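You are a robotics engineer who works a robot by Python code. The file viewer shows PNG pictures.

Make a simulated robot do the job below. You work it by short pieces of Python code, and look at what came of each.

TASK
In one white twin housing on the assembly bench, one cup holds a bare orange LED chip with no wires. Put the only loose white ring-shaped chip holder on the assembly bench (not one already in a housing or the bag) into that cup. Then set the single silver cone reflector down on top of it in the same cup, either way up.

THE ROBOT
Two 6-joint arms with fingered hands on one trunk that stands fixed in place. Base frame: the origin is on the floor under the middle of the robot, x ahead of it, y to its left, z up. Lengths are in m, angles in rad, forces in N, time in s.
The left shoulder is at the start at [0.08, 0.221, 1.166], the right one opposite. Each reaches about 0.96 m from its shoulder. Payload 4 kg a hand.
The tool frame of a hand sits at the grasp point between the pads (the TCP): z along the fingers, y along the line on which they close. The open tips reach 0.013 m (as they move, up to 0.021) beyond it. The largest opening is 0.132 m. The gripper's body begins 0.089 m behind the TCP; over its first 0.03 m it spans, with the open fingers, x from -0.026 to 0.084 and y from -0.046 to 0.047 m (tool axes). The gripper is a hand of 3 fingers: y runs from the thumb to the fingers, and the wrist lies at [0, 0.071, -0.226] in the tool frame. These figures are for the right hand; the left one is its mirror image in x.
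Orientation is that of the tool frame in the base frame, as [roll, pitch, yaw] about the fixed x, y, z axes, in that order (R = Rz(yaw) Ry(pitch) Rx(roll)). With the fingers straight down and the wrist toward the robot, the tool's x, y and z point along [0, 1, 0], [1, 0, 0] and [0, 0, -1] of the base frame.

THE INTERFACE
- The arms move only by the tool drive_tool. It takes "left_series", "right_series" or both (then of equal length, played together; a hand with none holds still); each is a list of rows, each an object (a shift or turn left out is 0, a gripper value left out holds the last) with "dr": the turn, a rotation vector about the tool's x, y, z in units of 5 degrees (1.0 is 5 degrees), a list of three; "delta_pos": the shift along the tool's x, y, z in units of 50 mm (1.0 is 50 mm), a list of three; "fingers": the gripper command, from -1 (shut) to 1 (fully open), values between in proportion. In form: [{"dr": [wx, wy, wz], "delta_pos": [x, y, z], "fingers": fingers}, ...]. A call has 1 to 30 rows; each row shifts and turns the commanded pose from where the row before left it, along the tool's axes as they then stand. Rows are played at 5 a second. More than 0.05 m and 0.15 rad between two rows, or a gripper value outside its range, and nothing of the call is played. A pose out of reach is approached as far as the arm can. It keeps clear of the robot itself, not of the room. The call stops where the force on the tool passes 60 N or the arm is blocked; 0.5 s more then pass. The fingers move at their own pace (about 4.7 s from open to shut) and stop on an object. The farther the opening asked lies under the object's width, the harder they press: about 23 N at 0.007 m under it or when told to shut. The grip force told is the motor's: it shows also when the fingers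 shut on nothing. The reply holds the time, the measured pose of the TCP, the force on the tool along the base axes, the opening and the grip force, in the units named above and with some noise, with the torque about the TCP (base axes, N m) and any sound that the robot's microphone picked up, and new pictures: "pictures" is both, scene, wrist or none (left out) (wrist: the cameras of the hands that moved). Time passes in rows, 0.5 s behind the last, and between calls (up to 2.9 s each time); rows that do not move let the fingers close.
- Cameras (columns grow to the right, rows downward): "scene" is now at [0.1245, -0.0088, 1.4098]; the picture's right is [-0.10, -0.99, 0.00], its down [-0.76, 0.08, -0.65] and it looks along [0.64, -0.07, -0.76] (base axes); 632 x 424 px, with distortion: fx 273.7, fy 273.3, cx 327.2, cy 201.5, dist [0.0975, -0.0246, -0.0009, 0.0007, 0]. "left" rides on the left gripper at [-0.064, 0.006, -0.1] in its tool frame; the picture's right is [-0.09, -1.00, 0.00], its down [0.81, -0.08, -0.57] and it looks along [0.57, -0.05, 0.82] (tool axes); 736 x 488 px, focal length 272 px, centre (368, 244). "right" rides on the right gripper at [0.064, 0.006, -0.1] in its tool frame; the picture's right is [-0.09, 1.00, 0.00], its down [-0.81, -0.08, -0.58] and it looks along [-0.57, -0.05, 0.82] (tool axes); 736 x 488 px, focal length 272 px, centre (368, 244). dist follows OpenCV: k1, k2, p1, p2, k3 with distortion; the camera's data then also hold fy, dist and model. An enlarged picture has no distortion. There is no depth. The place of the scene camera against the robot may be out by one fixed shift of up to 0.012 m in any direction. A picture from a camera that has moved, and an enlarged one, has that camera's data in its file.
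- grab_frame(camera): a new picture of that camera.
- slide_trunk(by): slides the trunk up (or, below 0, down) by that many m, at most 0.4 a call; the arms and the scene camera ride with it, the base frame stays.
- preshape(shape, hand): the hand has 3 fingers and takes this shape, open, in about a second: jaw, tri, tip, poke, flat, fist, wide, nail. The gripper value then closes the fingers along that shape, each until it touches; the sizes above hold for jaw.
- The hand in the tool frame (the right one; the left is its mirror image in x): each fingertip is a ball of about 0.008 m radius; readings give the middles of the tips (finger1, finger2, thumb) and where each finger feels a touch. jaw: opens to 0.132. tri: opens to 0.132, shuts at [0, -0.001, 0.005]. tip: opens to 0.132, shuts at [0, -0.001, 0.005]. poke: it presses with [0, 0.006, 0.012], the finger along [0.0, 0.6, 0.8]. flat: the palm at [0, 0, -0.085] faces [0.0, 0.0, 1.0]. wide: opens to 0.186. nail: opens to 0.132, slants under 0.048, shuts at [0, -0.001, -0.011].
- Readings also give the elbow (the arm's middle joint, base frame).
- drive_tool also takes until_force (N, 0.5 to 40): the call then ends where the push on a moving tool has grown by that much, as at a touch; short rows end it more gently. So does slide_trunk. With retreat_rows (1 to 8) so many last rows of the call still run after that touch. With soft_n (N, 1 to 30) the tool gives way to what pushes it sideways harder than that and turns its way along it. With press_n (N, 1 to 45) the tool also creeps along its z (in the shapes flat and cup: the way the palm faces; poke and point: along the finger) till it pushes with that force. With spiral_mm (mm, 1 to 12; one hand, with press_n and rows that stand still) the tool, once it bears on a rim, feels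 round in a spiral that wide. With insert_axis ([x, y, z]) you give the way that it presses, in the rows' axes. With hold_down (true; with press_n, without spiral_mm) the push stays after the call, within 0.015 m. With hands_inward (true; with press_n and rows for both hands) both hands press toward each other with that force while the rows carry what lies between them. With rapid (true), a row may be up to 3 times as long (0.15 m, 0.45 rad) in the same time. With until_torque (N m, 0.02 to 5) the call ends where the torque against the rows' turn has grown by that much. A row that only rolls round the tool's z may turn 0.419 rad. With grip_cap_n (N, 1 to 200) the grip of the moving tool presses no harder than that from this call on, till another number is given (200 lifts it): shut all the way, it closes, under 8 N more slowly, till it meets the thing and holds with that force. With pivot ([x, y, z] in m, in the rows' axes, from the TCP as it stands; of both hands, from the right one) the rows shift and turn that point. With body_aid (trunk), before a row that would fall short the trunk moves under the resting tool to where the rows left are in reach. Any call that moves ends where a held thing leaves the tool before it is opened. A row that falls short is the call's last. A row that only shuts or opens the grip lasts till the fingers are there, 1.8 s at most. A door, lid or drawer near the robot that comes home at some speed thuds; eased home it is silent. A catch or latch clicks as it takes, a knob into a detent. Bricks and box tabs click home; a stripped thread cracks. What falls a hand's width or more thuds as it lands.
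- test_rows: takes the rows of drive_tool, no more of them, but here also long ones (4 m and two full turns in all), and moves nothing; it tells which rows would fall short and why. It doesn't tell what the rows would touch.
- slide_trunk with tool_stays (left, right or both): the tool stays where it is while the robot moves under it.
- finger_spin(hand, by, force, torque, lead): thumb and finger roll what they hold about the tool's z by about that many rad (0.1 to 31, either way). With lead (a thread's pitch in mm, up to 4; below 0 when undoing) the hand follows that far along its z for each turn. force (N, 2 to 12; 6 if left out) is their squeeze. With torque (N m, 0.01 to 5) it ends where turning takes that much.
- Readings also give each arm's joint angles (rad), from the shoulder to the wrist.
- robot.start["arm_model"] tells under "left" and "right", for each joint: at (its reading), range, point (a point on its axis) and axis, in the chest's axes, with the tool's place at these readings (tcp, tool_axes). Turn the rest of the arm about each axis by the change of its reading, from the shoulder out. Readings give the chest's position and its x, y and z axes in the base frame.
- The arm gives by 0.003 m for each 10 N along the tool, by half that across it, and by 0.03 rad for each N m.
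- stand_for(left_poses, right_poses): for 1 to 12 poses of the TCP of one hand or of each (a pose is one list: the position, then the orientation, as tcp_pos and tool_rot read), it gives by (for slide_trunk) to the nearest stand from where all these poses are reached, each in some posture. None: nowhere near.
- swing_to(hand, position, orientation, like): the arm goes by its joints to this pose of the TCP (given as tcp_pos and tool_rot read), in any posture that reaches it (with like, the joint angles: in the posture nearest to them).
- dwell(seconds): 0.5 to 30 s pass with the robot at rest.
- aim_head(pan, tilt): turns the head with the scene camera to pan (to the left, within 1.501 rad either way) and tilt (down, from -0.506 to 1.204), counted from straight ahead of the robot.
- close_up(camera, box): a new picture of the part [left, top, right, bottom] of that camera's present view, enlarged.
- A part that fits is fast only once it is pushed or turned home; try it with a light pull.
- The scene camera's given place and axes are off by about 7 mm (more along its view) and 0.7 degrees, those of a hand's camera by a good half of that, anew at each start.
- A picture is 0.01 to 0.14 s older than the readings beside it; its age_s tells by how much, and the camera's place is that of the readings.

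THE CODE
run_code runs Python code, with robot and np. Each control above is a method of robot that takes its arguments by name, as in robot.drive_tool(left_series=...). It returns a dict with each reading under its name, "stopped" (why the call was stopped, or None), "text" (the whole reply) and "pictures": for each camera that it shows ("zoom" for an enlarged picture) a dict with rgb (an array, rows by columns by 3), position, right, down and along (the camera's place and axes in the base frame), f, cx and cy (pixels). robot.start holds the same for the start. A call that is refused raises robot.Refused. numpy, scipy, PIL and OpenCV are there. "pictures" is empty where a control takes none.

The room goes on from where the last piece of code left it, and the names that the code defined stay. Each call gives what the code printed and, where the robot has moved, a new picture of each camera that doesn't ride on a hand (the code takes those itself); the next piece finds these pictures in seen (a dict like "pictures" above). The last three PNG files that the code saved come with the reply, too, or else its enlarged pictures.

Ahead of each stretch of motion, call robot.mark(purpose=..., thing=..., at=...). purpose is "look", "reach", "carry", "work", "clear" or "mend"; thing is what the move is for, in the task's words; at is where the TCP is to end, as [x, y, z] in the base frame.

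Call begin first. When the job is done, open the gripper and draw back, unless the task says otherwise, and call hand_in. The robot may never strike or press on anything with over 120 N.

Request:
begin()

```text
The code runs in /workdir/runs/start0.
time: 0.0
left_tcp_pos: [0.6879, 0.4427, 0.6349]
left_tool_rot: [2.67, -0.166, 1.61]
left_force: [-0.8, -0.6, 0.6]
left_torque: [-0.02, 0.02, 0.01]
left_width: 0.1321
left_gripper_force: 0.2
left_shape: jaw
left_fingertips: [[-0.0119, 0.0749, 0.0046], [0.0119, 0.0739, 0.0057], [0.0001, -0.0744, 0.004]]
left_joint angles: [0.311, 0.634, 0.0, 0.993, -0.22, -1.796, -0.283]
left_elbow: [0.3204, 0.3007, 0.8861]
right_tcp_pos: [0.2487, -0.2326, 1.2287]
right_tool_rot: [-3.139, -0.001, 1.57]
right_force: [0.5, 0.3, -0.1]
right_torque: [-0.02, -0.04, -0.01]
right_width: 0.132
right_gripper_force: 0.1
right_shape: jaw
right_fingertips: [[0.0118, 0.074, 0.0043], [-0.0125, 0.0744, 0.0044], [0.0002, -0.0755, 0.0039]]
right_joint angles: [0.051, 1.405, 0.0, 2.269, 0.035, 1.913, -0.028]
right_elbow: [0.4569, -0.2385, 1.138]
trunk travel left (down, up): [-0.418, 0.422]
chest position: [0.003, -0.0001, 1.1672]
chest axes: [[1.0, 0.0, -0.0032], [0.0, 1.0, -0.0004], [0.0032, 0.0004, 1.0]]
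head pan, tilt: [-0.105, 0.866]
at 0 s; pictures: scene
```

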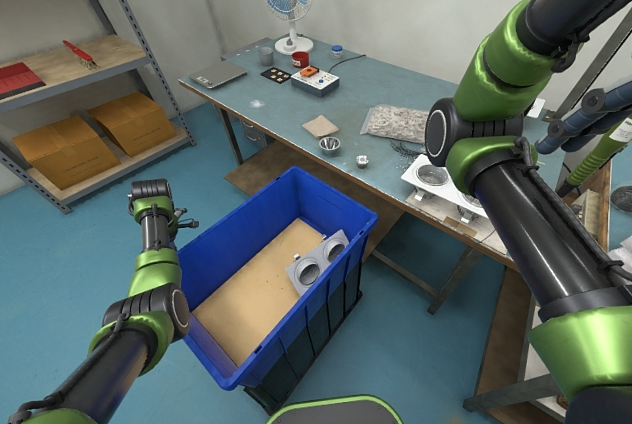

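```python
from PIL import Image
import json
print(robot.start.keys())
print(robot.start['text'])
print(json.dumps(robot.start['arm_model'],default=lambda x: np.array(x).tolist())[:4000])
def save(p,name):
    Image.fromarray(np.asarray(p['rgb']).astype(np.uint8)).save(name)
def info(p):
    return {k:(np.round(v,4).tolist() if k!='rgb' and not isinstance(v,str) and v is not None else (v.shape if k=='rgb' else v)) for k,v in p.items()}
r=robot.close_up(camera='scene',box=[290,100,530,260]); print(r['text'])
print(info(r['pictures']['zoom'])); save(r['pictures']['zoom'],'z1.png')
r=robot.grab_frame(camera='right'); print(info(r['pictures']['right'])); save(r['pictures']['right'],'r.png'); R0=r['pictures']['right']
r=robot.grab_frame(camera='left'); print(info(r['pictures']['left'])); save(r['pictures']['left'],'l.png'); L0=r['pictures']['left']
```

```text
dict_keys(['stopped', 'text', 'time', 'left_tcp_pos', 'left_tool_rot', 'left_force', 'left_torque', 'left_width', 'left_gripper_force', 'left_shape', 'left_fingertips', 'left_joint angles', 'left_elbow', 'right_tcp_pos', 'right_tool_rot', 'right_force', 'right_torque', 'right_width', 'right_gripper_force', 'right_shape', 'right_fingertips', 'right_joint angles', 'right_elbow', 'trunk travel left (down, up)', 'chest position', 'chest axes', 'head pan, tilt', 'pictures', 'arm_model'])
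time: 0.0
left_tcp_pos: [0.6879, 0.4427, 0.6349]
left_tool_rot: [2.67, -0.166, 1.61]
left_force: [-0.8, -0.6, 0.6]
left_torque: [-0.02, 0.02, 0.01]
left_width: 0.1321
left_gripper_force: 0.2
left_shape: jaw
left_fingertips: [[-0.0119, 0.0749, 0.0046], [0.0119, 0.0739, 0.0057], [0.0001, -0.0744, 0.004]]
left_joint angles: [0.311, 0.634, 0.0, 0.993, -0.22, -1.796, -0.283]
left_elbow: [0.3204, 0.3007, 0.8861]
right_tcp_pos: [0.2487, -0.2326, 1.2287]
right_tool_rot: [-3.139, -0.001, 1.57]
right_force: [0.5, 0.3, -0.1]
right_torque: [-0.02, -0.04, -0.01]
right_width: 0.132
right_gripper_force: 0.1
right_shape: jaw
right_fingertips: [[0.0118, 0.074, 0.0043], [-0.0125, 0.0744, 0.0044], [0.0002, -0.0755, 0.0039]]
right_joint angles: [0.051, 1.405, 0.0, 2.269, 0.035, 1.913, -0.028]
right_elbow: [0.4569, -0.2385, 1.138]
trunk travel left (down, up): [-0.418, 0.422]
chest position: [0.003, -0.0001, 1.1672]
chest axes: [[1.0, 0.0, -0.0032], [0.0, 1.0, -0.0004], [0.0032, 0.0004, 1.0]]
head pan, tilt: [-0.105, 0.866]
{"left": {"at": [0.31032, 0.63355, 0.0, 0.99309, -0.22044, -1.79525, -0.28274], "range": [[-1.8675, 1.8675], [-1.15192, 2.16421], [0.0, 0.0], [0.03491, 2.56563], [-2.86234, 2.86234], [-2.00713, 2.00713], [-3.00197, 3.00197]], "point": [[0.0759, 0.2203, 0.1041], [0.0762, 0.2203, 0.0005], [0.1399, 0.2407, -0.09], [0.3176, 0.2976, -0.2785], [0.4238, 0.3316, -0.3099], [0.6449, 0.4025, -0.2962], [0.6293, 0.4132, -0.3636]], "axis": [[-0.0032, -0.0004, 1.0], [0.3054, -0.9522, 0.0006], [0.0, 0.0, 0.0], [0.3054, -0.9522, 0.0006], [-0.9505, -0.3049, -0.059], [0.3104, -0.9254, -0.2176], [0.2231, -0.1516, 0.9629]], "slides": [false, false, false, false, false, false, false], "tcp": [0.6847, 0.4425, -0.5258], "tool_axes": [[-0.0403, 0.9855, 0.1645], [0.8895, -0.0397, 0.4552], [0.4551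, 0.1647, -0.8751]]}, "right": {"at": [0.05079, 1.40516, 0.0, 2.26963, 0.03438, 1.91288, -0.0274], "range": [[-1.8675, 1.8675], [-1.15192, 2.16421], [0.0, 0.0], [0.03491, 2.56563], [-2.86234, 2.86234], [-2.00713, 2.00713], [-3.00197, 3.00197]], "point": [[0.0759, -0.2214, 0.1039], [0.0762, -0.2213, 0.0003], [0.1871, -0.227, -0.0179], [0.4519, -0.2404, -0.0229], [0.4287, -0.2393, 0.0906], [0.31, -0.2334, 0.2905], [0.2653, -0.2334, 0.2366]], "axis": [[0.0032, 0.0004, -1.0], [-0.0508, -0.9987, -0.0006], [0.0, 0.0, 0.0], [-0.0508, -0.9987, -0.0006], [-0.5104, 0.0254, 0.8596], [-0.0212, -0.9996, 0.017], [-0.6387, 0.0005, -0.7695]], "slides": [false, false, false, false, false, false, false], "tcp": [0.2405, -0.2333, 0.0645], "tool_axes": [[0.0001, 1.0, 0.0005], [1.0, -0.0001, 0.0054], [0.0054, 0.0005, -1.0]]}}
2.66 times; it has an f, cx and cy of its own
{'position': [0.1245, -0.0088, 1.4098], 'right': [-0.1037, -0.9946, 0.0008], 'down': [-0.7592, 0.0787, -0.6461], 'along': [0.6426, -0.0676, -0.7632], 'f': 727.9, 'cx': 107.1, 'cy': 266.3, 'age_s': 0.047, 'rgb': (421, 632, 3)}
{'position': [0.2538, -0.169, 1.3288], 'right': [0.9958, -0.0916, -0.0013], 'down': [-0.0743, -0.8152, 0.5744], 'along': [-0.0537, -0.5718, -0.8186], 'f': 272.2, 'cx': 368.0, 'cy': 244.0, 'age_s': 0.052, 'rgb': (488, 736, 3)}
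{'position': [0.6514, 0.3638, 0.7133], 'right': [-0.8849, -0.0534, -0.4628], 'down': [-0.3587, 0.7119, 0.6038], 'along': [0.2973, 0.7003, -0.6491], 'f': 272.2, 'cx': 368.0, 'cy': 244.0, 'age_s': 0.025, 'rgb': (488, 736, 3)}
at 0 s; pictures: z1.png, r.png, l.png
```

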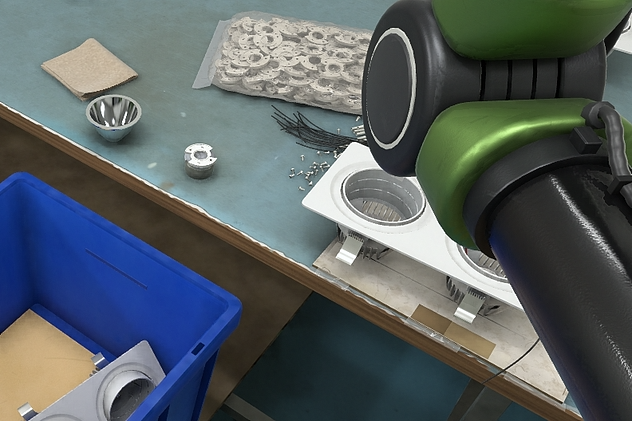

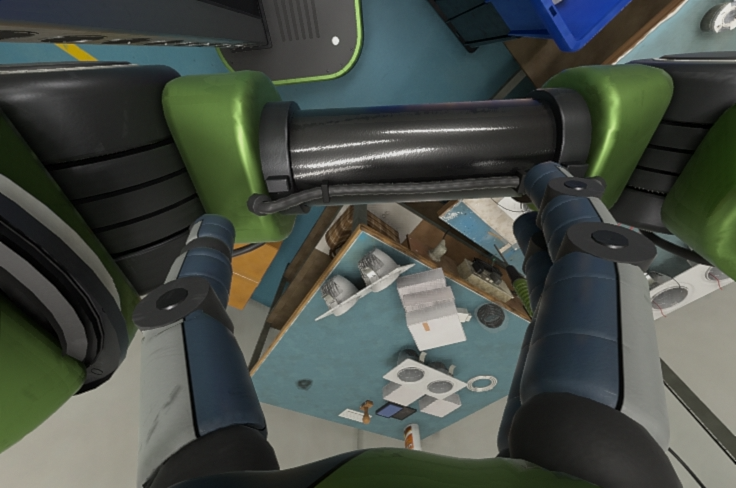

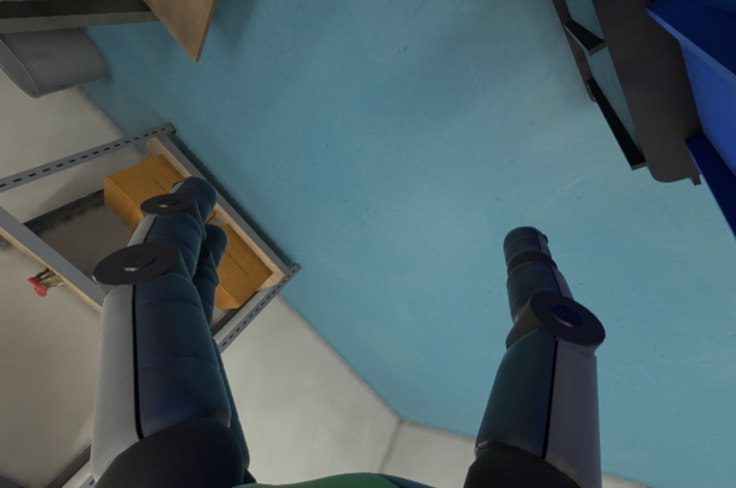

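```python
S0=robot.grab_frame(camera='scene')['pictures']['scene']; print(info(S0))
def zoom(cam,box,name=None):
    r=robot.close_up(camera=cam,box=box); p=r['pictures']['zoom']
    if name: save(p,name)
    return p
Za=zoom('scene',[310,125,385,175],'za.png'); print(info(Za))
Zb=zoom('scene',[395,145,500,215],'zb.png'); print(info(Zb))
Zc=zoom('right',[636,0,736,66],'zc.png'); print(info(Zc))
```

```text
{'position': [0.1245, -0.0088, 1.4098], 'right': [-0.1037, -0.9946, 0.0008], 'down': [-0.7592, 0.0787, -0.6461], 'along': [0.6426, -0.0676, -0.7632], 'f': 273.7, 'cx': 327.2, 'cy': 201.5, 'fy': 273.3, 'dist': [0.0975, -0.0246, -0.0009, 0.0007, 0.0], 'model': 'radial', 'age_s': 0.047, 'rgb': (424, 632, 3)}
{'position': [0.1245, -0.0088, 1.4098], 'right': [-0.1037, -0.9946, 0.0008], 'down': [-0.7592, 0.0787, -0.6461], 'along': [0.6426, -0.0676, -0.7632], 'f': 2317.1, 'cx': 145.5, 'cy': 643.7, 'age_s': 0.047, 'rgb': (421, 632, 3)}
{'position': [0.1245, -0.0088, 1.4098], 'right': [-0.1037, -0.9946, 0.0008], 'down': [-0.7592, 0.0787, -0.6461], 'along': [0.6426, -0.0676, -0.7632], 'f': 1659.6, 'cx': -393.9, 'cy': 339.5, 'age_s': 0.047, 'rgb': (421, 632, 3)}
{'position': [0.2538, -0.169, 1.3288], 'right': [0.9958, -0.0916, -0.0013], 'down': [-0.0743, -0.8152, 0.5744], 'along': [-0.0537, -0.5718, -0.8186], 'f': 2003.2, 'cx': -1972.5, 'cy': 1795.8, 'age_s': 0.052, 'rgb': (488, 736, 3)}
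at 0 s; pictures: za.png, zb.png, zc.png
```

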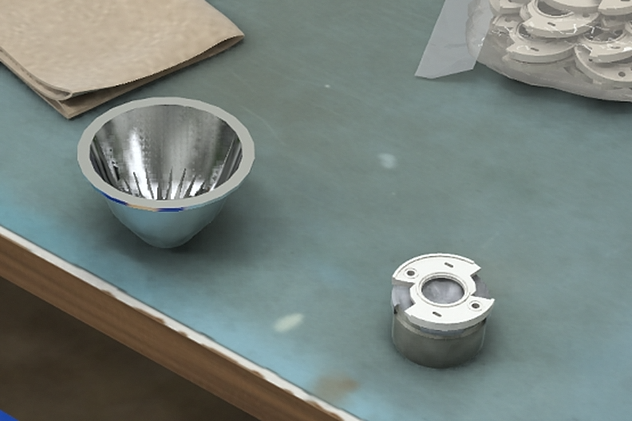

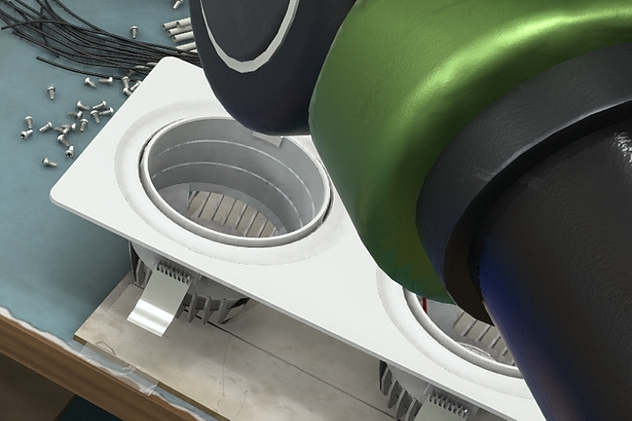

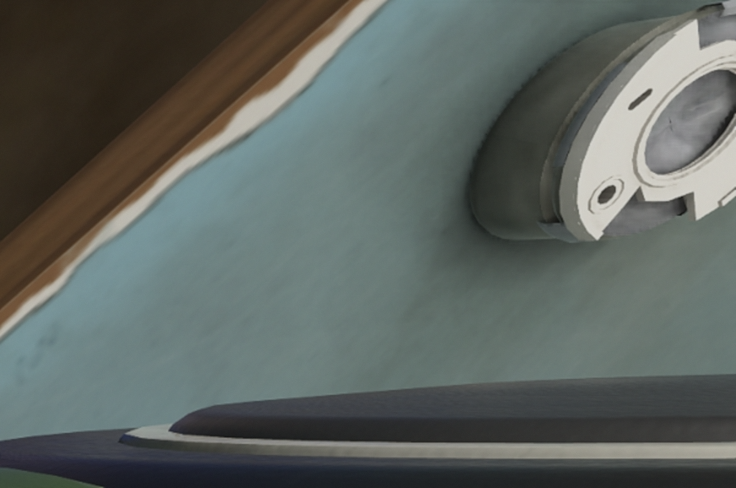

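```python
Zd=zoom('right',[626,250,736,330],'zd.png'); print(info(Zd))
Ze=zoom('right',[420,185,560,280],'ze.png'); print(info(Ze))
Zf=zoom('right',[290,235,560,440],'zf.png'); print(info(Zf))
```

```text
{'position': [0.2538, -0.169, 1.3288], 'right': [0.9958, -0.0916, -0.0013], 'down': [-0.0743, -0.8152, 0.5744], 'along': [-0.0537, -0.5718, -0.8186], 'f': 1660.2, 'cx': -1508.8, 'cy': -36.6, 'age_s': 0.052, 'rgb': (488, 736, 3)}
{'position': [0.2538, -0.169, 1.3288], 'right': [0.9958, -0.0916, -0.0013], 'down': [-0.0743, -0.8152, 0.5744], 'along': [-0.0537, -0.5718, -0.8186], 'f': 1398.1, 'cx': -258.7, 'cy': 303.1, 'age_s': 0.052, 'rgb': (488, 736, 3)}
{'position': [0.2538, -0.169, 1.3288], 'right': [0.9958, -0.0916, -0.0013], 'down': [-0.0743, -0.8152, 0.5744], 'along': [-0.0537, -0.5718, -0.8186], 'f': 647.9, 'cx': 232.3, 'cy': 21.4, 'age_s': 0.052, 'rgb': (488, 736, 3)}
at 0 s; pictures: zd.png, ze.png, zf.png
```

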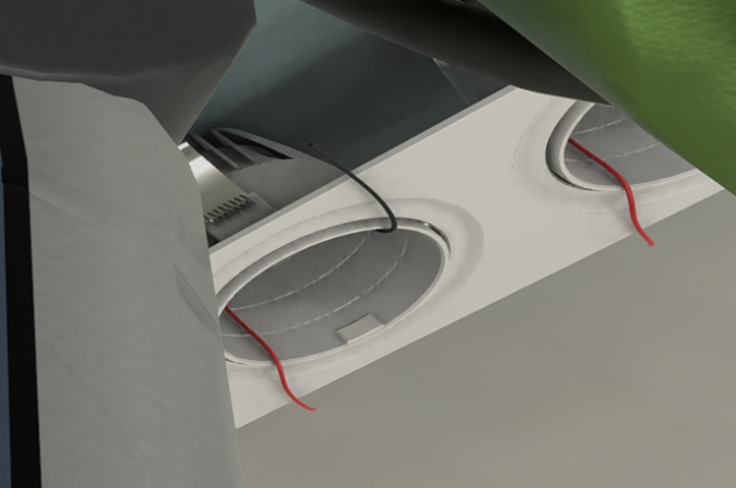

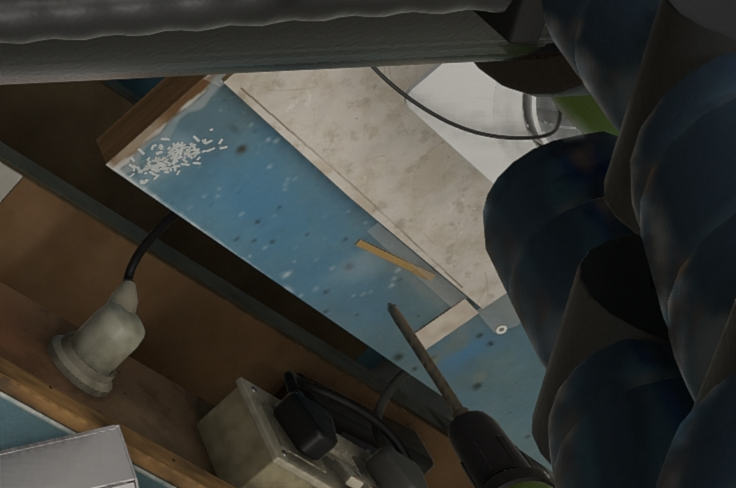

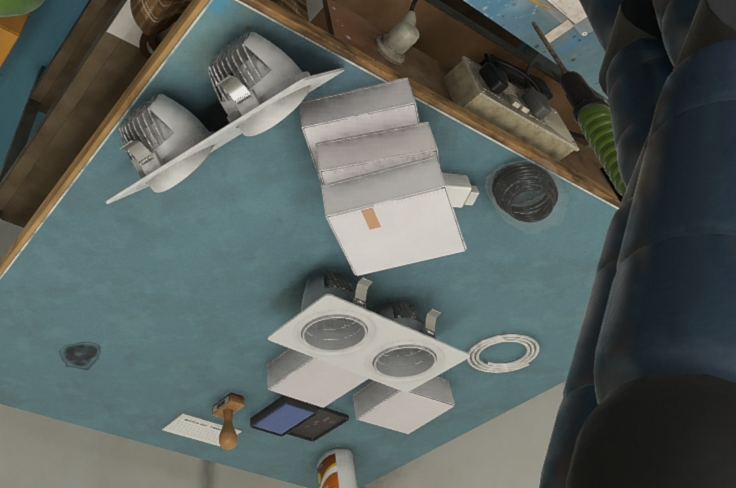

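```python
import cv2
from scipy.spatial.transform import Rotation as Rot
from scipy.optimize import least_squares
np.set_printoptions(precision=4,suppress=True,linewidth=150)
def Rcam(p): return np.array([p['right'],p['down'],p['along']],float).T
def ray(p,u,v):
    if p.get('dist') is not None:
        K=np.array([[p['f'],0,p['cx']],[0,p.get('fy',p['f']),p['cy']],[0,0,1]])
        x,y=cv2.undistortPoints(np.array([[[u,v]]],float),K,np.array(p['dist'],float))[0,0]
    else: x,y=(u-p['cx'])/p['f'],(v-p['cy'])/p['f']
    d=Rcam(p)@np.array([x,y,1]); return np.array(p['position'],float),d/np.linalg.norm(d)
def onz(p,u,v,z):
    o,d=ray(p,u,v); return o+d*(z-o[2])/d[2]
def tri(*rs):
    A=np.zeros((3,3));b=np.zeros(3)
    for o,d in rs:
        M=np.eye(3)-np.outer(d,d);A+=M;b+=M@o
    x=np.linalg.solve(A,b)
    return x,[float(np.linalg.norm(np.cross(x-o,d))) for o,d in rs]
def proj(p,X):
    X=np.atleast_2d(X); c=(X-np.array(p['position']))@Rcam(p)
    if p.get('dist') is not None:
        K=np.array([[p['f'],0,p['cx']],[0,p.get('fy',p['f']),p['cy']],[0,0,1]])
        return cv2.projectPoints(c.astype(float),np.zeros(3),np.zeros(3),K,np.array(p['dist'],float))[0][:,0]
    return np.c_[c[:,0]/c[:,2]*p['f']+p['cx'],c[:,1]/c[:,2]*p['f']+p['cy']]
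print('holder centre',tri(ray(Za,443,289),ray(Zc,696,121)))
print('hole',tri(ray(Za,475,305),ray(Zc,607,194)))
print('slot',tri(ray(Za,437,314),ray(Zc,640,99)))
Zg=zoom('scene',[500,50,632,260],'zg.png')
Zh=zoom('scene',[170,0,380,140],'zh.png')
Zi=zoom('scene',[345,148,380,173],'zi.png')
```

```text
holder centre (array([ 0.7122, -0.1729,  0.8842]), [0.0014979651598371012, 0.0014979651598371613])
hole (array([ 0.7023, -0.1819,  0.8851]), [0.0013623118692259412, 0.0013623118692260528])
slot (array([ 0.702 , -0.169 ,  0.8827]), [0.0012361905072352372, 0.0012361905072353094])
at 0 s; pictures: zg.png, zh.png, zi.png
```

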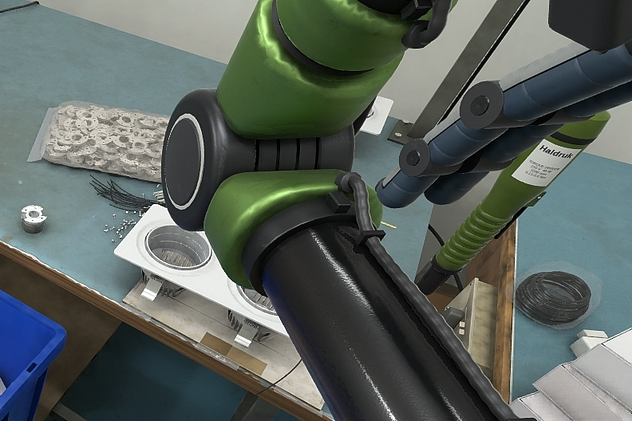

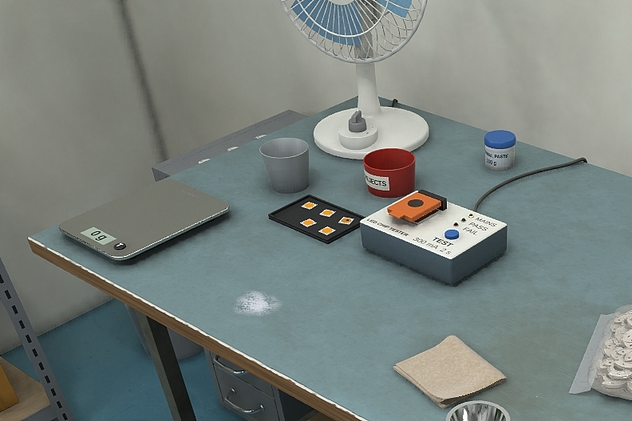

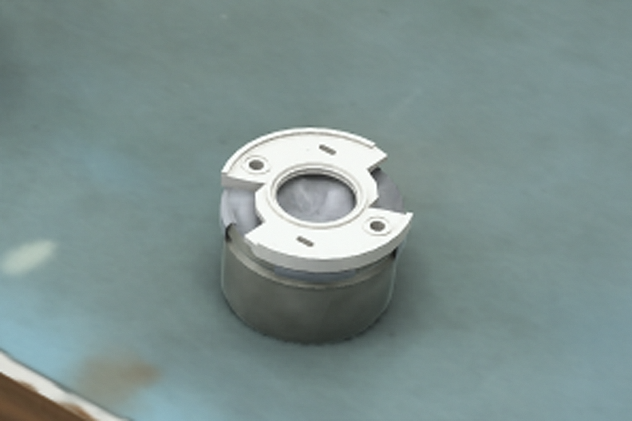

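```python
print('screwdriver collar',tri(ray(Zg,442,260),ray(Zf,588,108)))
for z in (0.85,0.86):
    print(z,'edge',onz(S0,180,80,z),onz(S0,515,265,z),'puck base',onz(Za,438,338,z),'refl base',onz(Za,165,235,z))
print('edge R',onz(Zc,0,335,.86),onz(Zc,380,0,.86),onz(Ze,108,166,.86))
for z in (0.89,0.90): print('refl',onz(Za,166,153,z),np.linalg.norm(onz(Za,78,153,z)-onz(Za,255,153,z)))
def circ(P):
    P=np.array(P)[:,:2];A=np.c_[2*P,np.ones(len(P))];s=np.linalg.lstsq(A,(P**2).sum(1),rcond=None)[0];r=np.sqrt(s[2]+s[0]**2+s[1]**2);return s[:2],r,np.linalg.norm(P-s[:2],axis=1)-r
for z in (0.92,0.93,0.94):
    print('cup',z,circ([onz(Zb,u,v,z) for u,v in [(142,165),(160,130),(205,117),(318,160),(330,195),(305,236),(260,246),(200,232),(160,202)]]))
AM=robot.start['arm_model']
chest0=np.array(robot.start['chest position']); CA=np.array(robot.start['chest axes']).T
def fk(q,side='right',dz=0,pts=False):
    m=AM[side]; R=np.eye(3); t=np.zeros(3); P=[]
    for i in range(7):
        a=np.array(m['axis'][i]); p=np.array(m['point'][i]); P.append(R@p+t)
        if np.linalg.norm(a)<.5: continue
        Ri=Rot.from_rotvec(a/np.linalg.norm(a)*(q[i]-m['at'][i])).as_matrix()
        t=R@(p-Ri@p)+t; R=R@Ri
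    c=chest0+[0,0,dz]
    X=CA@(R@np.array(m['tcp'])+t)+c; RR=CA@R@np.array(m['tool_axes']).T
    if pts: return X,RR,np.array(P)@CA.T+c
    return X,RR
print(fk(robot.start['right_joint angles'],pts=True))
print(fk(robot.start['left_joint angles'],'left'),Rot.from_euler('xyz',robot.start['left_tool_rot']).as_matrix())
idx=[0,1,3,4,5,6]
def ik(X,R,q0,side='right',dz=0):
    rg=np.array(AM[side]['range'])[idx]
    def full(x):
        q=np.zeros(7);q[idx]=x;return q
    def f(x):
        p,r=fk(full(x),side,dz); return np.r_[p-X,0.3*Rot.from_matrix(r@R.T).as_rotvec()]
    s=least_squares(f,np.clip(np.array(q0)[idx],rg[:,0]+1e-3,rg[:,1]-1e-3),bounds=(rg[:,0],rg[:,1]))
    return full(s.x),np.linalg.norm(s.fun)
def Rdown(ydeg):
    a=np.radians(ydeg); y=np.array([np.cos(a),np.sin(a),0]); z=np.array([0,0,-1.]); return np.c_[np.cross(y,z),y,z]
def allik(X,R,dz=0,n=14):
    rs=np.random.RandomState(0); rg=np.array(AM['right']['range']); out=[]
    for k in range(n):
        q0=rs.uniform(rg[:,0],rg[:,1]); q0[:4]=[0,.8,0,1.]
        q,e=ik(np.array(X),R,q0,dz=dz)
        if e<2e-3 and not any(np.abs(q-o).max()<.05 for o in out): out.append(q)
    return out
for dz in (0,0.2,0.3):
  for yd in (0,45,90,135,180,225,270,315):
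    for nm,X in (('h',[.712,-.173,.885]),('c',[.58,-.32,.89])):
        for q in allik(X,Rdown(yd),dz,8): print(dz,yd,nm,q.round(2),fk(q,dz=dz,pts=True)[2][3].round(2))
```

```text
screwdriver collar (array([ 0.4019, -0.4067,  1.0922]), [0.00750246831878548, 0.00750246831878558])
0.85 edge [1.297  0.4665 0.85  ] [ 0.3743 -0.4437  0.85  ] puck base [ 0.7271 -0.1769  0.85  ] refl base [ 0.7933 -0.0863  0.85  ]
0.86 edge [1.276  0.4581 0.86  ] [ 0.3698 -0.436   0.86  ] puck base [ 0.7163 -0.1739  0.86  ] refl base [ 0.7813 -0.0849  0.86  ]
edge R [ 0.6251 -0.1946  0.86  ] [ 0.669  -0.1509  0.86  ] [ 0.3688 -0.4453  0.86  ]
refl [ 0.7904 -0.086   0.89  ] 0.06339257665506062
refl [ 0.7776 -0.0845  0.9   ] 0.0621730195820506
cup 0.92 (array([ 0.5981, -0.3257]), np.float64(0.03877011990680842), array([ 0.0002,  0.0006, -0.0004,  0.0004, -0.0008,  0.0003,  0.0005, -0.0001, -0.0008]))
cup 0.93 (array([ 0.5885, -0.3192]), np.float64(0.037978569888291326), array([ 0.0002,  0.0006, -0.0004,  0.0004, -0.0007,  0.0003,  0.0005, -0.0001, -0.0008]))
cup 0.94 (array([ 0.5788, -0.3127]), np.float64(0.03718701986977683), array([ 0.0002,  0.0006, -0.0004,  0.0003, -0.0007,  0.0003,  0.0005, -0.0001, -0.0008]))
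(array([ 0.2438, -0.2335,  1.2311]), array([[-0.0007,  1.    ,  0.0015],
       [ 1.    ,  0.0007,  0.0002],
       [ 0.0002,  0.0015, -1.    ]]), array([[ 0.0792, -0.2215,  1.2709],
       [ 0.0792, -0.2214,  1.1673],
       [ 0.19  , -0.2271,  1.1488],
       [ 0.4548, -0.2406,  1.1429],
       [ 0.4321, -0.2394,  1.2565],
       [ 0.3142, -0.2334,  1.4569],
       [ 0.2693, -0.2335,  1.4031]]))
(array([0.6859, 0.4425, 0.6392]), array([[-0.0403,  0.8911,  0.452 ],
       [ 0.9856, -0.0387,  0.1641],
       [ 0.1637,  0.4522, -0.8768]])) [[-0.0387  0.8931  0.4482]
 [ 0.9855 -0.0401  0.1649]
 [ 0.1652  0.4481 -0.8786]]
0 135 h [-0.17  0.8   0.    1.42 -0.56 -1.74 -2.42] [ 0.37 -0.17  0.93]
0 135 h [-0.17  0.8   0.    1.42  2.58  1.74  0.72] [ 0.37 -0.17  0.93]
0 135 c [0.11 0.53 0.   1.99 2.7  1.9  0.4 ] [ 0.3  -0.25  0.86]
0 135 c [ 0.11  0.53  0.    1.99 -0.44 -1.9  -2.74] [ 0.3  -0.25  0.86]
0 180 c [ 0.23  0.5   0.    2.03  0.15 -1.84  3.  ] [ 0.29 -0.27  0.86]
0 225 h [ 0.    0.78  0.    1.46 -2.66  1.69 -0.59] [ 0.37 -0.22  0.93]
0 225 h [ 0.    0.78  0.    1.46  0.48 -1.69  2.55] [ 0.37 -0.22  0.93]
0 225 c [ 0.32  0.56  0.    1.91 -2.46  2.01 -0.66] [ 0.3  -0.29  0.87]
0 225 c [ 0.32  0.56  0.    1.91  0.69 -2.01  2.48] [ 0.3  -0.29  0.87]
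0 270 h [ 0.04  0.91  0.    1.2  -2.36  2.   -1.23] [ 0.4  -0.23  0.97]
0 270 h [ 0.04  0.91  0.    1.2   0.78 -2.    1.91] [ 0.4  -0.23  0.97]
0.2 90 h [-0.19  0.82  0.    0.77 -0.69 -1.71 -1.44] [ 0.38 -0.17  1.14]
0.2 90 h [-0.19  0.82  0.    0.77  2.45  1.71  1.7 ] [ 0.38 -0.17  1.14]
0.2 90 c [ 0.06  0.36  0.    1.57 -0.72 -1.81 -1.85] [ 0.25 -0.23  1.03]
0.2 90 c [0.06 0.36 0.   1.57 2.42 1.81 1.29] [ 0.25 -0.23  1.03]
0.2 135 h [-0.17  0.62  0.    1.14 -0.57 -1.35 -2.18] [ 0.32 -0.18  1.08]
0.2 135 h [-0.17  0.62  0.    1.14  2.57  1.35  0.96] [ 0.32 -0.18  1.08]
0.2 135 c [0.11 0.24 0.   1.75 2.72 1.42 0.62] [ 0.2  -0.23  1.01]
0.2 135 c [ 0.11  0.24  0.    1.75 -0.42 -1.42 -2.52] [ 0.2  -0.23  1.01]
0.2 180 c [ 0.23  0.21  0.    1.79  0.15 -1.32  2.93] [ 0.19 -0.25  1.01]
0.2 225 h [ 0.    0.59  0.    1.19 -2.65  1.28 -0.81] [ 0.32 -0.22  1.08]
0.2 225 h [ 0.    0.59  0.    1.19  0.5  -1.28  2.33] [ 0.32 -0.22  1.08]
0.2 225 c [ 0.32  0.29  0.    1.67 -2.53  1.6  -0.97] [ 0.22 -0.27  1.02]
0.2 225 c [ 0.32  0.29  0.    1.67  0.61 -1.6   2.17] [ 0.22 -0.27  1.02]
0.2 270 h [ 0.04  0.77  0.    0.86 -2.44  1.64 -1.56] [ 0.37 -0.23  1.13]
0.2 270 h [ 0.04  0.77  0.    0.86  0.7  -1.64  1.59] [ 0.37 -0.23  1.13]
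0.3 45 c [ 0.09  0.49  0.    1.07 -0.57 -1.99 -1.  ] [ 0.29 -0.24  1.16]
0.3 45 c [0.09 0.49 0.   1.07 2.57 1.99 2.14] [ 0.29 -0.24  1.16]
0.3 90 c [ 0.06  0.33  0.    1.32 -0.7  -1.6  -1.67] [ 0.24 -0.23  1.12]
0.3 90 c [0.06 0.33 0.   1.32 2.44 1.6  1.47] [ 0.24 -0.23  1.12]
0.3 135 h [-0.17  0.65  0.    0.8  -0.63 -1.09 -1.99] [ 0.33 -0.18  1.19]
0.3 135 h [-0.17  0.65  0.    0.8   2.51  1.09  1.15] [ 0.33 -0.18  1.19]
0.3 135 c [0.11 0.19 0.   1.51 2.69 1.17 0.74] [ 0.19 -0.23  1.11]
0.3 135 c [ 0.11  0.19  0.    1.51 -0.45 -1.17 -2.4 ] [ 0.19 -0.23  1.11]
0.3 180 c [ 0.23  0.16  0.    1.56  0.17 -1.04  2.88] [ 0.17 -0.24  1.1 ]
0.3 225 h [ 0.    0.61  0.    0.86 -2.58  1.02 -0.98] [ 0.33 -0.22  1.18]
0.3 225 h [ 0.    0.61  0.    0.86  0.57 -1.02  2.16] [ 0.33 -0.22  1.18]
0.3 225 c [ 0.32  0.25  0.    1.43 -2.52  1.37 -1.13] [ 0.2  -0.26  1.11]
0.3 225 c [ 0.32  0.25  0.    1.43  0.63 -1.37  2.01] [ 0.2  -0.26  1.11]
0.3 270 c [ 0.33  0.41  0.    1.2  -2.46  1.81 -1.8 ] [ 0.25 -0.28  1.14]
0.3 270 c [ 0.33  0.41  0.    1.2   0.68 -1.81  1.34] [ 0.25 -0.28  1.14]
at 0 s; pictures: none, as the robot has not moved
```

```python
def az(p,u,v):
    o,d=ray(p,u,v); return np.degrees(np.arctan2(d[1],d[0])).round(1), np.degrees(np.arcsin(d[2])).round(1)
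print([az(Zg,*x) for x in [(585,120),(442,260),(425,285)]],[az(Ze,*x) for x in [(391,305),(458,412)]],az(Zf,588,108),az(Zf,620,180))
print('post',az(Zg,410,130),az(Zg,510,5),onz(Zg,410,135,.86))
print('far housing',onz(Zd,335,292,.93),onz(Zd,630,140,.93),onz(S0,536,107,.93))
print('2nd cup',onz(Ze,560,110,.93),onz(Zb,500,330,.93))
print('crate',[onz(S0,u,v,.75) for u,v in [(295,167),(378,214),(228,390),(160,260)]])
q0=np.array(robot.start['right_joint angles'])
for dz in (0,0.22):
    X=np.array([.70,-.185,1.0]); q1,e=ik(X,Rdown(155),[-.1,.6,0,1.1,-.4,-1.3,-2.4],dz=dz); print(q1,e)
    X0=fk(q0,dz=dz)[0]; u=(X-X0)/np.linalg.norm(X-X0)
    for s in np.linspace(0,1,11):
        x,R,P=fk(q0+(q1-q0)*s,dz=dz,pts=True); print(round(s,1),x.round(2),'wrist',P[5].round(2),'elb',P[3].round(2),'off',np.linalg.norm(np.cross(x-X0,u)).round(2))
```

```text
[(np.float64(-56.7), np.float64(-21.7)), (np.float64(-56.0), np.float64(-33.2)), (np.float64(-56.4), np.float64(-35.3))] [(np.float64(-56.4), np.float64(-47.9)), (np.float64(-56.5), np.float64(-43.4))] (np.float64(-56.5), np.float64(-40.3)) (np.float64(-57.6), np.float64(-34.8))
post (np.float64(-47.8), np.float64(-25.9)) (np.float64(-48.5), np.float64(-16.9)) [ 0.8728 -0.8396  0.86  ]
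far housing [ 0.8396 -0.6404  0.93  ] [ 0.8953 -0.5769  0.93  ] [ 0.8355 -0.7172  0.93  ]
2nd cup [ 0.4933 -0.3966  0.93  ] [ 0.4981 -0.3904  0.93  ]
crate [array([0.8504, 0.0291, 0.75  ]), array([ 0.6147, -0.2152,  0.75  ]), array([0.2227, 0.174 , 0.75  ]), array([0.5261, 0.3859, 0.75  ])]
[-0.1187  0.9356  0.      1.56   -0.3611 -1.8574 -2.8045] 3.582318776742775e-11
0.0 [ 0.24 -0.23  1.23] wrist [ 0.31 -0.23  1.46] elb [ 0.45 -0.24  1.14] off 0.0
0.1 [ 0.18 -0.2   1.29] wrist [ 0.35 -0.23  1.45] elb [ 0.45 -0.23  1.13] off 0.05
0.2 [ 0.17 -0.16  1.4 ] wrist [ 0.39 -0.23  1.45] elb [ 0.45 -0.23  1.11] off 0.14
0.3 [ 0.22 -0.14  1.51] wrist [ 0.42 -0.22  1.43] elb [ 0.45 -0.22  1.09] off 0.26
0.4 [ 0.34 -0.12  1.6 ] wrist [ 0.46 -0.22  1.42] elb [ 0.44 -0.22  1.07] off 0.39
0.5 [ 0.5  -0.12  1.61] wrist [ 0.5  -0.21  1.4 ] elb [ 0.44 -0.21  1.06] off 0.47
0.6 [ 0.66 -0.12  1.55] wrist [ 0.53 -0.2   1.37] elb [ 0.43 -0.2   1.04] off 0.48
0.7 [ 0.78 -0.13  1.42] wrist [ 0.56 -0.19  1.34] elb [ 0.43 -0.2   1.02] off 0.41
0.8 [ 0.82 -0.15  1.26] wrist [ 0.59 -0.18  1.31] elb [ 0.42 -0.19  1.01] off 0.28
0.9 [ 0.79 -0.17  1.1 ] wrist [ 0.61 -0.17  1.27] elb [ 0.41 -0.19  0.99] off 0.13
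1.0 [ 0.7  -0.18  1.  ] wrist [ 0.64 -0.16  1.23] elb [ 0.4  -0.18  0.98] off 0.0
[-0.1187  0.5934  0.      1.4689 -0.3484 -1.4504 -2.6546] 1.6144917556330168e-13
0.0 [ 0.24 -0.23  1.45] wrist [ 0.31 -0.23  1.68] elb [ 0.45 -0.24  1.36] off 0.0
0.1 [ 0.19 -0.2   1.5 ] wrist [ 0.36 -0.23  1.66] elb [ 0.45 -0.23  1.33] off 0.04
0.2 [ 0.19 -0.17  1.59] wrist [ 0.41 -0.23  1.64] elb [ 0.45 -0.23  1.3 ] off 0.1
0.3 [ 0.25 -0.14  1.69] wrist [ 0.46 -0.22  1.62] elb [ 0.44 -0.22  1.27] off 0.21
0.4 [ 0.38 -0.12  1.76] wrist [ 0.5  -0.21  1.58] elb [ 0.43 -0.22  1.24] off 0.33
0.5 [ 0.54 -0.11  1.75] wrist [ 0.54 -0.21  1.54] elb [ 0.41 -0.21  1.22] off 0.44
0.6 [ 0.7  -0.11  1.66] wrist [ 0.58 -0.2   1.48] elb [ 0.4  -0.21  1.19] off 0.49
0.7 [ 0.82 -0.11  1.5 ] wrist [ 0.61 -0.19  1.43] elb [ 0.38 -0.2   1.16] off 0.45
0.8 [ 0.85 -0.13  1.31] wrist [ 0.62 -0.18  1.36] elb [ 0.36 -0.2   1.14] off 0.34
0.9 [ 0.81 -0.16  1.13] wrist [ 0.63 -0.16  1.3 ] elb [ 0.34 -0.19  1.12] off 0.17
1.0 [ 0.7  -0.18  1.  ] wrist [ 0.64 -0.16  1.23] elb [ 0.32 -0.19  1.1 ] off 0.0
at 0 s; pictures: none, as the robot has not moved
```

```python
robot.mark(purpose='look',thing='space above the assembly bench',at=robot.start['right_tcp_pos'])
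r=robot.aim_head(pan=-0.35,tilt=-0.1); S1=r['pictures']['scene']; print(info(S1))
```

```text
{'position': [0.1355, -0.0362, 1.5132], 'right': [-0.3437, -0.9391, 0.0015], 'down': [0.0902, -0.0346, -0.9953], 'along': [0.9347, -0.3419, 0.0966], 'f': 273.7, 'cx': 327.2, 'cy': 201.5, 'fy': 273.3, 'dist': [0.0975, -0.0246, -0.0009, 0.0007, 0.0], 'model': 'radial', 'age_s': 0.024, 'rgb': (424, 632, 3)}
at 2 s; pictures: scene
```

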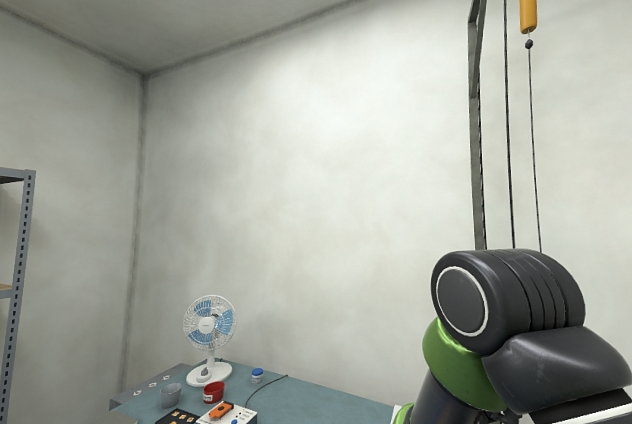

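```python
print(az(S1,529,44),az(S1,540,250),az(S1,505,5),az(S1,513,245))
robot.mark(purpose='reach',thing='white ring-shaped chip holder',at=[0.249,-0.233,1.459])
r=robot.slide_trunk(by=0.23); print(r['text'])
r=robot.aim_head(pan=-0.30,tilt=0.93); S2=r['pictures']['scene']; print(info(S2)); last=r
def zoom_at(cam,p,X,w,name=None):
    u,v=proj(p,np.array(X))[0]; H,W=p['rgb'].shape[:2]; h=w*H/W
    l=int(np.clip(u-w/2,0,W-w)); t=int(np.clip(v-h/2,0,H-h))
    return zoom(cam,[l,t,l+w,t+int(round(h))],name)
Z2c=zoom_at('scene',S2,[.588,-.319,.92],60,'a.png')
Z2h=zoom_at('scene',S2,[.745,-.128,.885],66,'b.png')
Z2w=zoom_at('scene',S2,[.56,-.35,.92],150,'c.png')
```

```text
(np.float64(-56.4), np.float64(28.6)) (np.float64(-56.3), np.float64(-3.2)) (np.float64(-53.3), np.float64(34.7)) (np.float64(-53.0), np.float64(-2.6))
time: 4.9
left_tcp_pos: [0.6875, 0.4424, 0.8647]
left_tool_rot: [2.672, -0.164, 1.609]
left_force: [-0.4, 0.0, -0.2]
left_torque: [-0.03, 0.02, 0.01]
left_width: 0.1321
left_gripper_force: 0.0
left_shape: jaw
left_fingertips: [[-0.0119, 0.0749, 0.0046], [0.0119, 0.0739, 0.0057], [0.0001, -0.0744, 0.004]]
left_joint angles: [0.311, 0.632, 0.0, 0.993, -0.22, -1.794, -0.283]
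left_elbow: [0.3184, 0.3011, 1.1129]
right_tcp_pos: [0.2492, -0.2324, 1.458]
right_tool_rot: [-3.139, -0.001, 1.57]
right_force: [0.6, -0.2, 0.1]
right_torque: [0.0, -0.02, -0.03]
right_width: 0.132
right_gripper_force: 0.1
right_shape: jaw
right_fingertips: [[0.0118, 0.074, 0.0043], [-0.0125, 0.0744, 0.0044], [0.0002, -0.0755, 0.0039]]
right_joint angles: [0.051, 1.401, 0.0, 2.272, 0.035, 1.911, -0.026]
right_elbow: [0.4564, -0.2432, 1.3691]
trunk travel left (down, up): [-0.648, 0.192]
chest position: [0.0041, 0.0004, 1.3952]
chest axes: [[1.0, 0.0, -0.003], [0.0, 1.0, -0.0004], [0.003, 0.0004, 1.0]]
head pan, tilt: [-0.351, -0.099]
{'position': [0.1174, -0.0247, 1.6339], 'right': [-0.2956, -0.9553, 0.0014], 'down': [-0.767, 0.2364, -0.5965], 'along': [0.5695, -0.1774, -0.8026], 'f': 273.7, 'cx': 327.2, 'cy': 201.5, 'fy': 273.3, 'dist': [0.0975, -0.0246, -0.0009, 0.0007, 0.0], 'model': 'radial', 'age_s': 0.039, 'rgb': (424, 632, 3)}
at 7 s; pictures: scene, a.png, b.png, c.png
```

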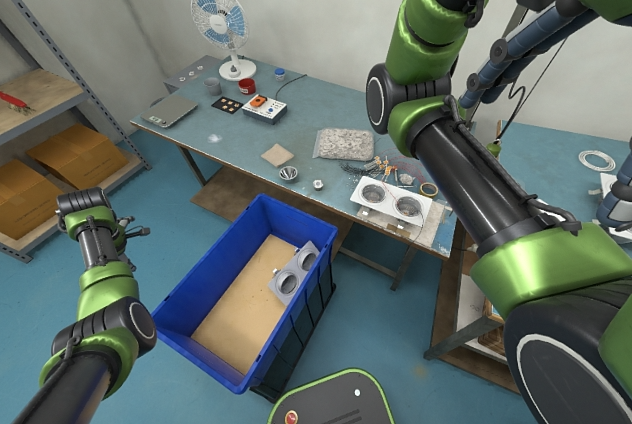

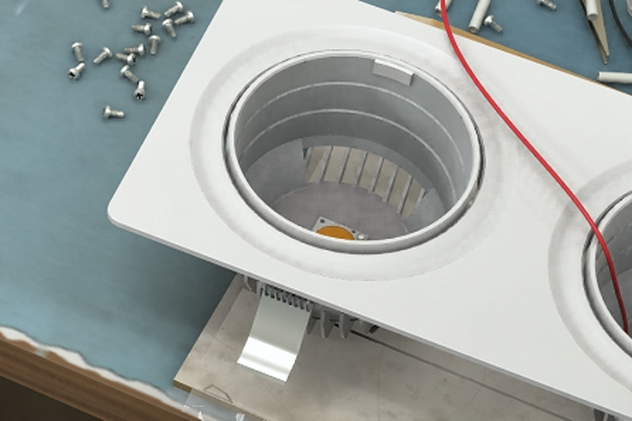

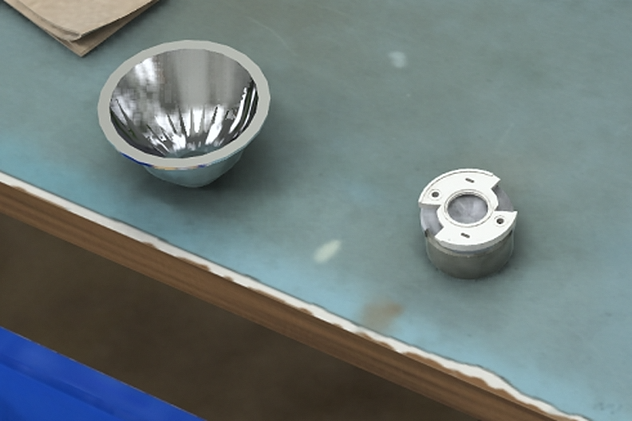

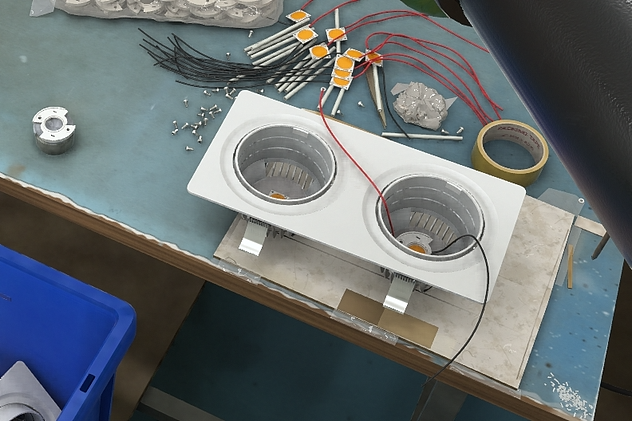

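```python
print('holder c',tri(ray(Za,443,289),ray(Z2h,467,207)),tri(ray(Za,443,289),ray(Z2h,467,207),ray(Zc,696,121)))
print('hole1',tri(ray(Za,475,305),ray(Z2h,500,220.5)))
print('hole2',tri(ray(Za,411,272),ray(Z2h,435.5,194)))
print('refl',tri(ray(Za,166.5,153),ray(Z2h,184,104)))
print('spot',tri(ray(Za,289,322),ray(Z2h,328,251)),tri(ray(Za,387,161),ray(Z2h,398,59)))
print('corner',tri(ray(Zb,51,195),ray(Z2c,108,212)))
print('clip',tri(ray(Zb,162,336),ray(Z2c,285,381)),tri(ray(Zb,128,318),ray(Z2c,237,362)))
print('board',tri(ray(Zb,74,335),ray(Z2c,174,379)))
print('tab',tri(ray(Zb,279,146),ray(Z2c,410,86)))
for z in (.92,.93,.94):
    print(z,circ([onz(Z2c,u,v,z) for u,v in [(225,140),(247,85),(330,50),(420,72),(481,150),(455,215),(365,247),(280,224),(240,185)]]))
Z2c2=zoom_at('scene',S2,[.588,-.319,.925],40,'a.png')
Z2d=zoom_at('scene',S2,[.495,-.395,.925],44,'b.png')
Z2s=zoom('scene',[440,60,560,170],'c.png')
```

```text
holder c (array([ 0.7956, -0.1965,  0.8115]), [0.0010043724483287033, 0.0010043724483287417]) (array([ 0.7431, -0.1799,  0.8613]), [0.002075972275368858, 0.010377096678980348, 0.009209130540588806])
hole1 (array([ 0.7841, -0.207 ,  0.8124]), [0.0012477914300223424, 0.001247791430022308])
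hole2 (array([ 0.8047, -0.1855,  0.8133]), [0.0011538476185150779, 0.0011538476185151139])
refl (array([ 0.8719, -0.0965,  0.8262]), [0.000831928713604115, 0.0008319287136041008])
spot (array([ 0.8091, -0.1393,  0.7877]), [0.0011284514389924174, 0.0011284514389925805]) (array([ 0.9084, -0.1962,  0.7857]), [0.0011787635616318116, 0.0011787635616318244])
corner (array([ 0.6529, -0.2747,  0.8607]), [0.001131933032550948, 0.0011319330325510264])
clip (array([ 0.5968, -0.3212,  0.8184]), [0.0013835629026186424, 0.0013835629026185646]) (array([ 0.6076, -0.3076,  0.8207]), [0.0013724799340087892, 0.001372479934008678])
board (array([ 0.6293, -0.2962,  0.7843]), [0.0015218060153883496, 0.001521806015388311])
tab (array([ 0.6752, -0.3945,  0.8592]), [0.0016663778718203448, 0.0016663778718203574])
0.92 (array([ 0.6131, -0.3392]), np.float64(0.0399553744858689), array([ 0.0002,  0.0002, -0.    , -0.0005,  0.0006, -0.    , -0.0003,  0.    , -0.0001]))
0.93 (array([ 0.6061, -0.3348]), np.float64(0.039395697017233514), array([ 0.0002,  0.0002, -0.    , -0.0005,  0.0006, -0.    , -0.0003,  0.    , -0.0001]))
0.94 (array([ 0.5992, -0.3304]), np.float64(0.03883601954859528), array([ 0.0002,  0.0002, -0.    , -0.0005,  0.0006, -0.    , -0.0003,  0.    , -0.0001]))
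at 7 s; pictures: a.png, b.png, c.png
```

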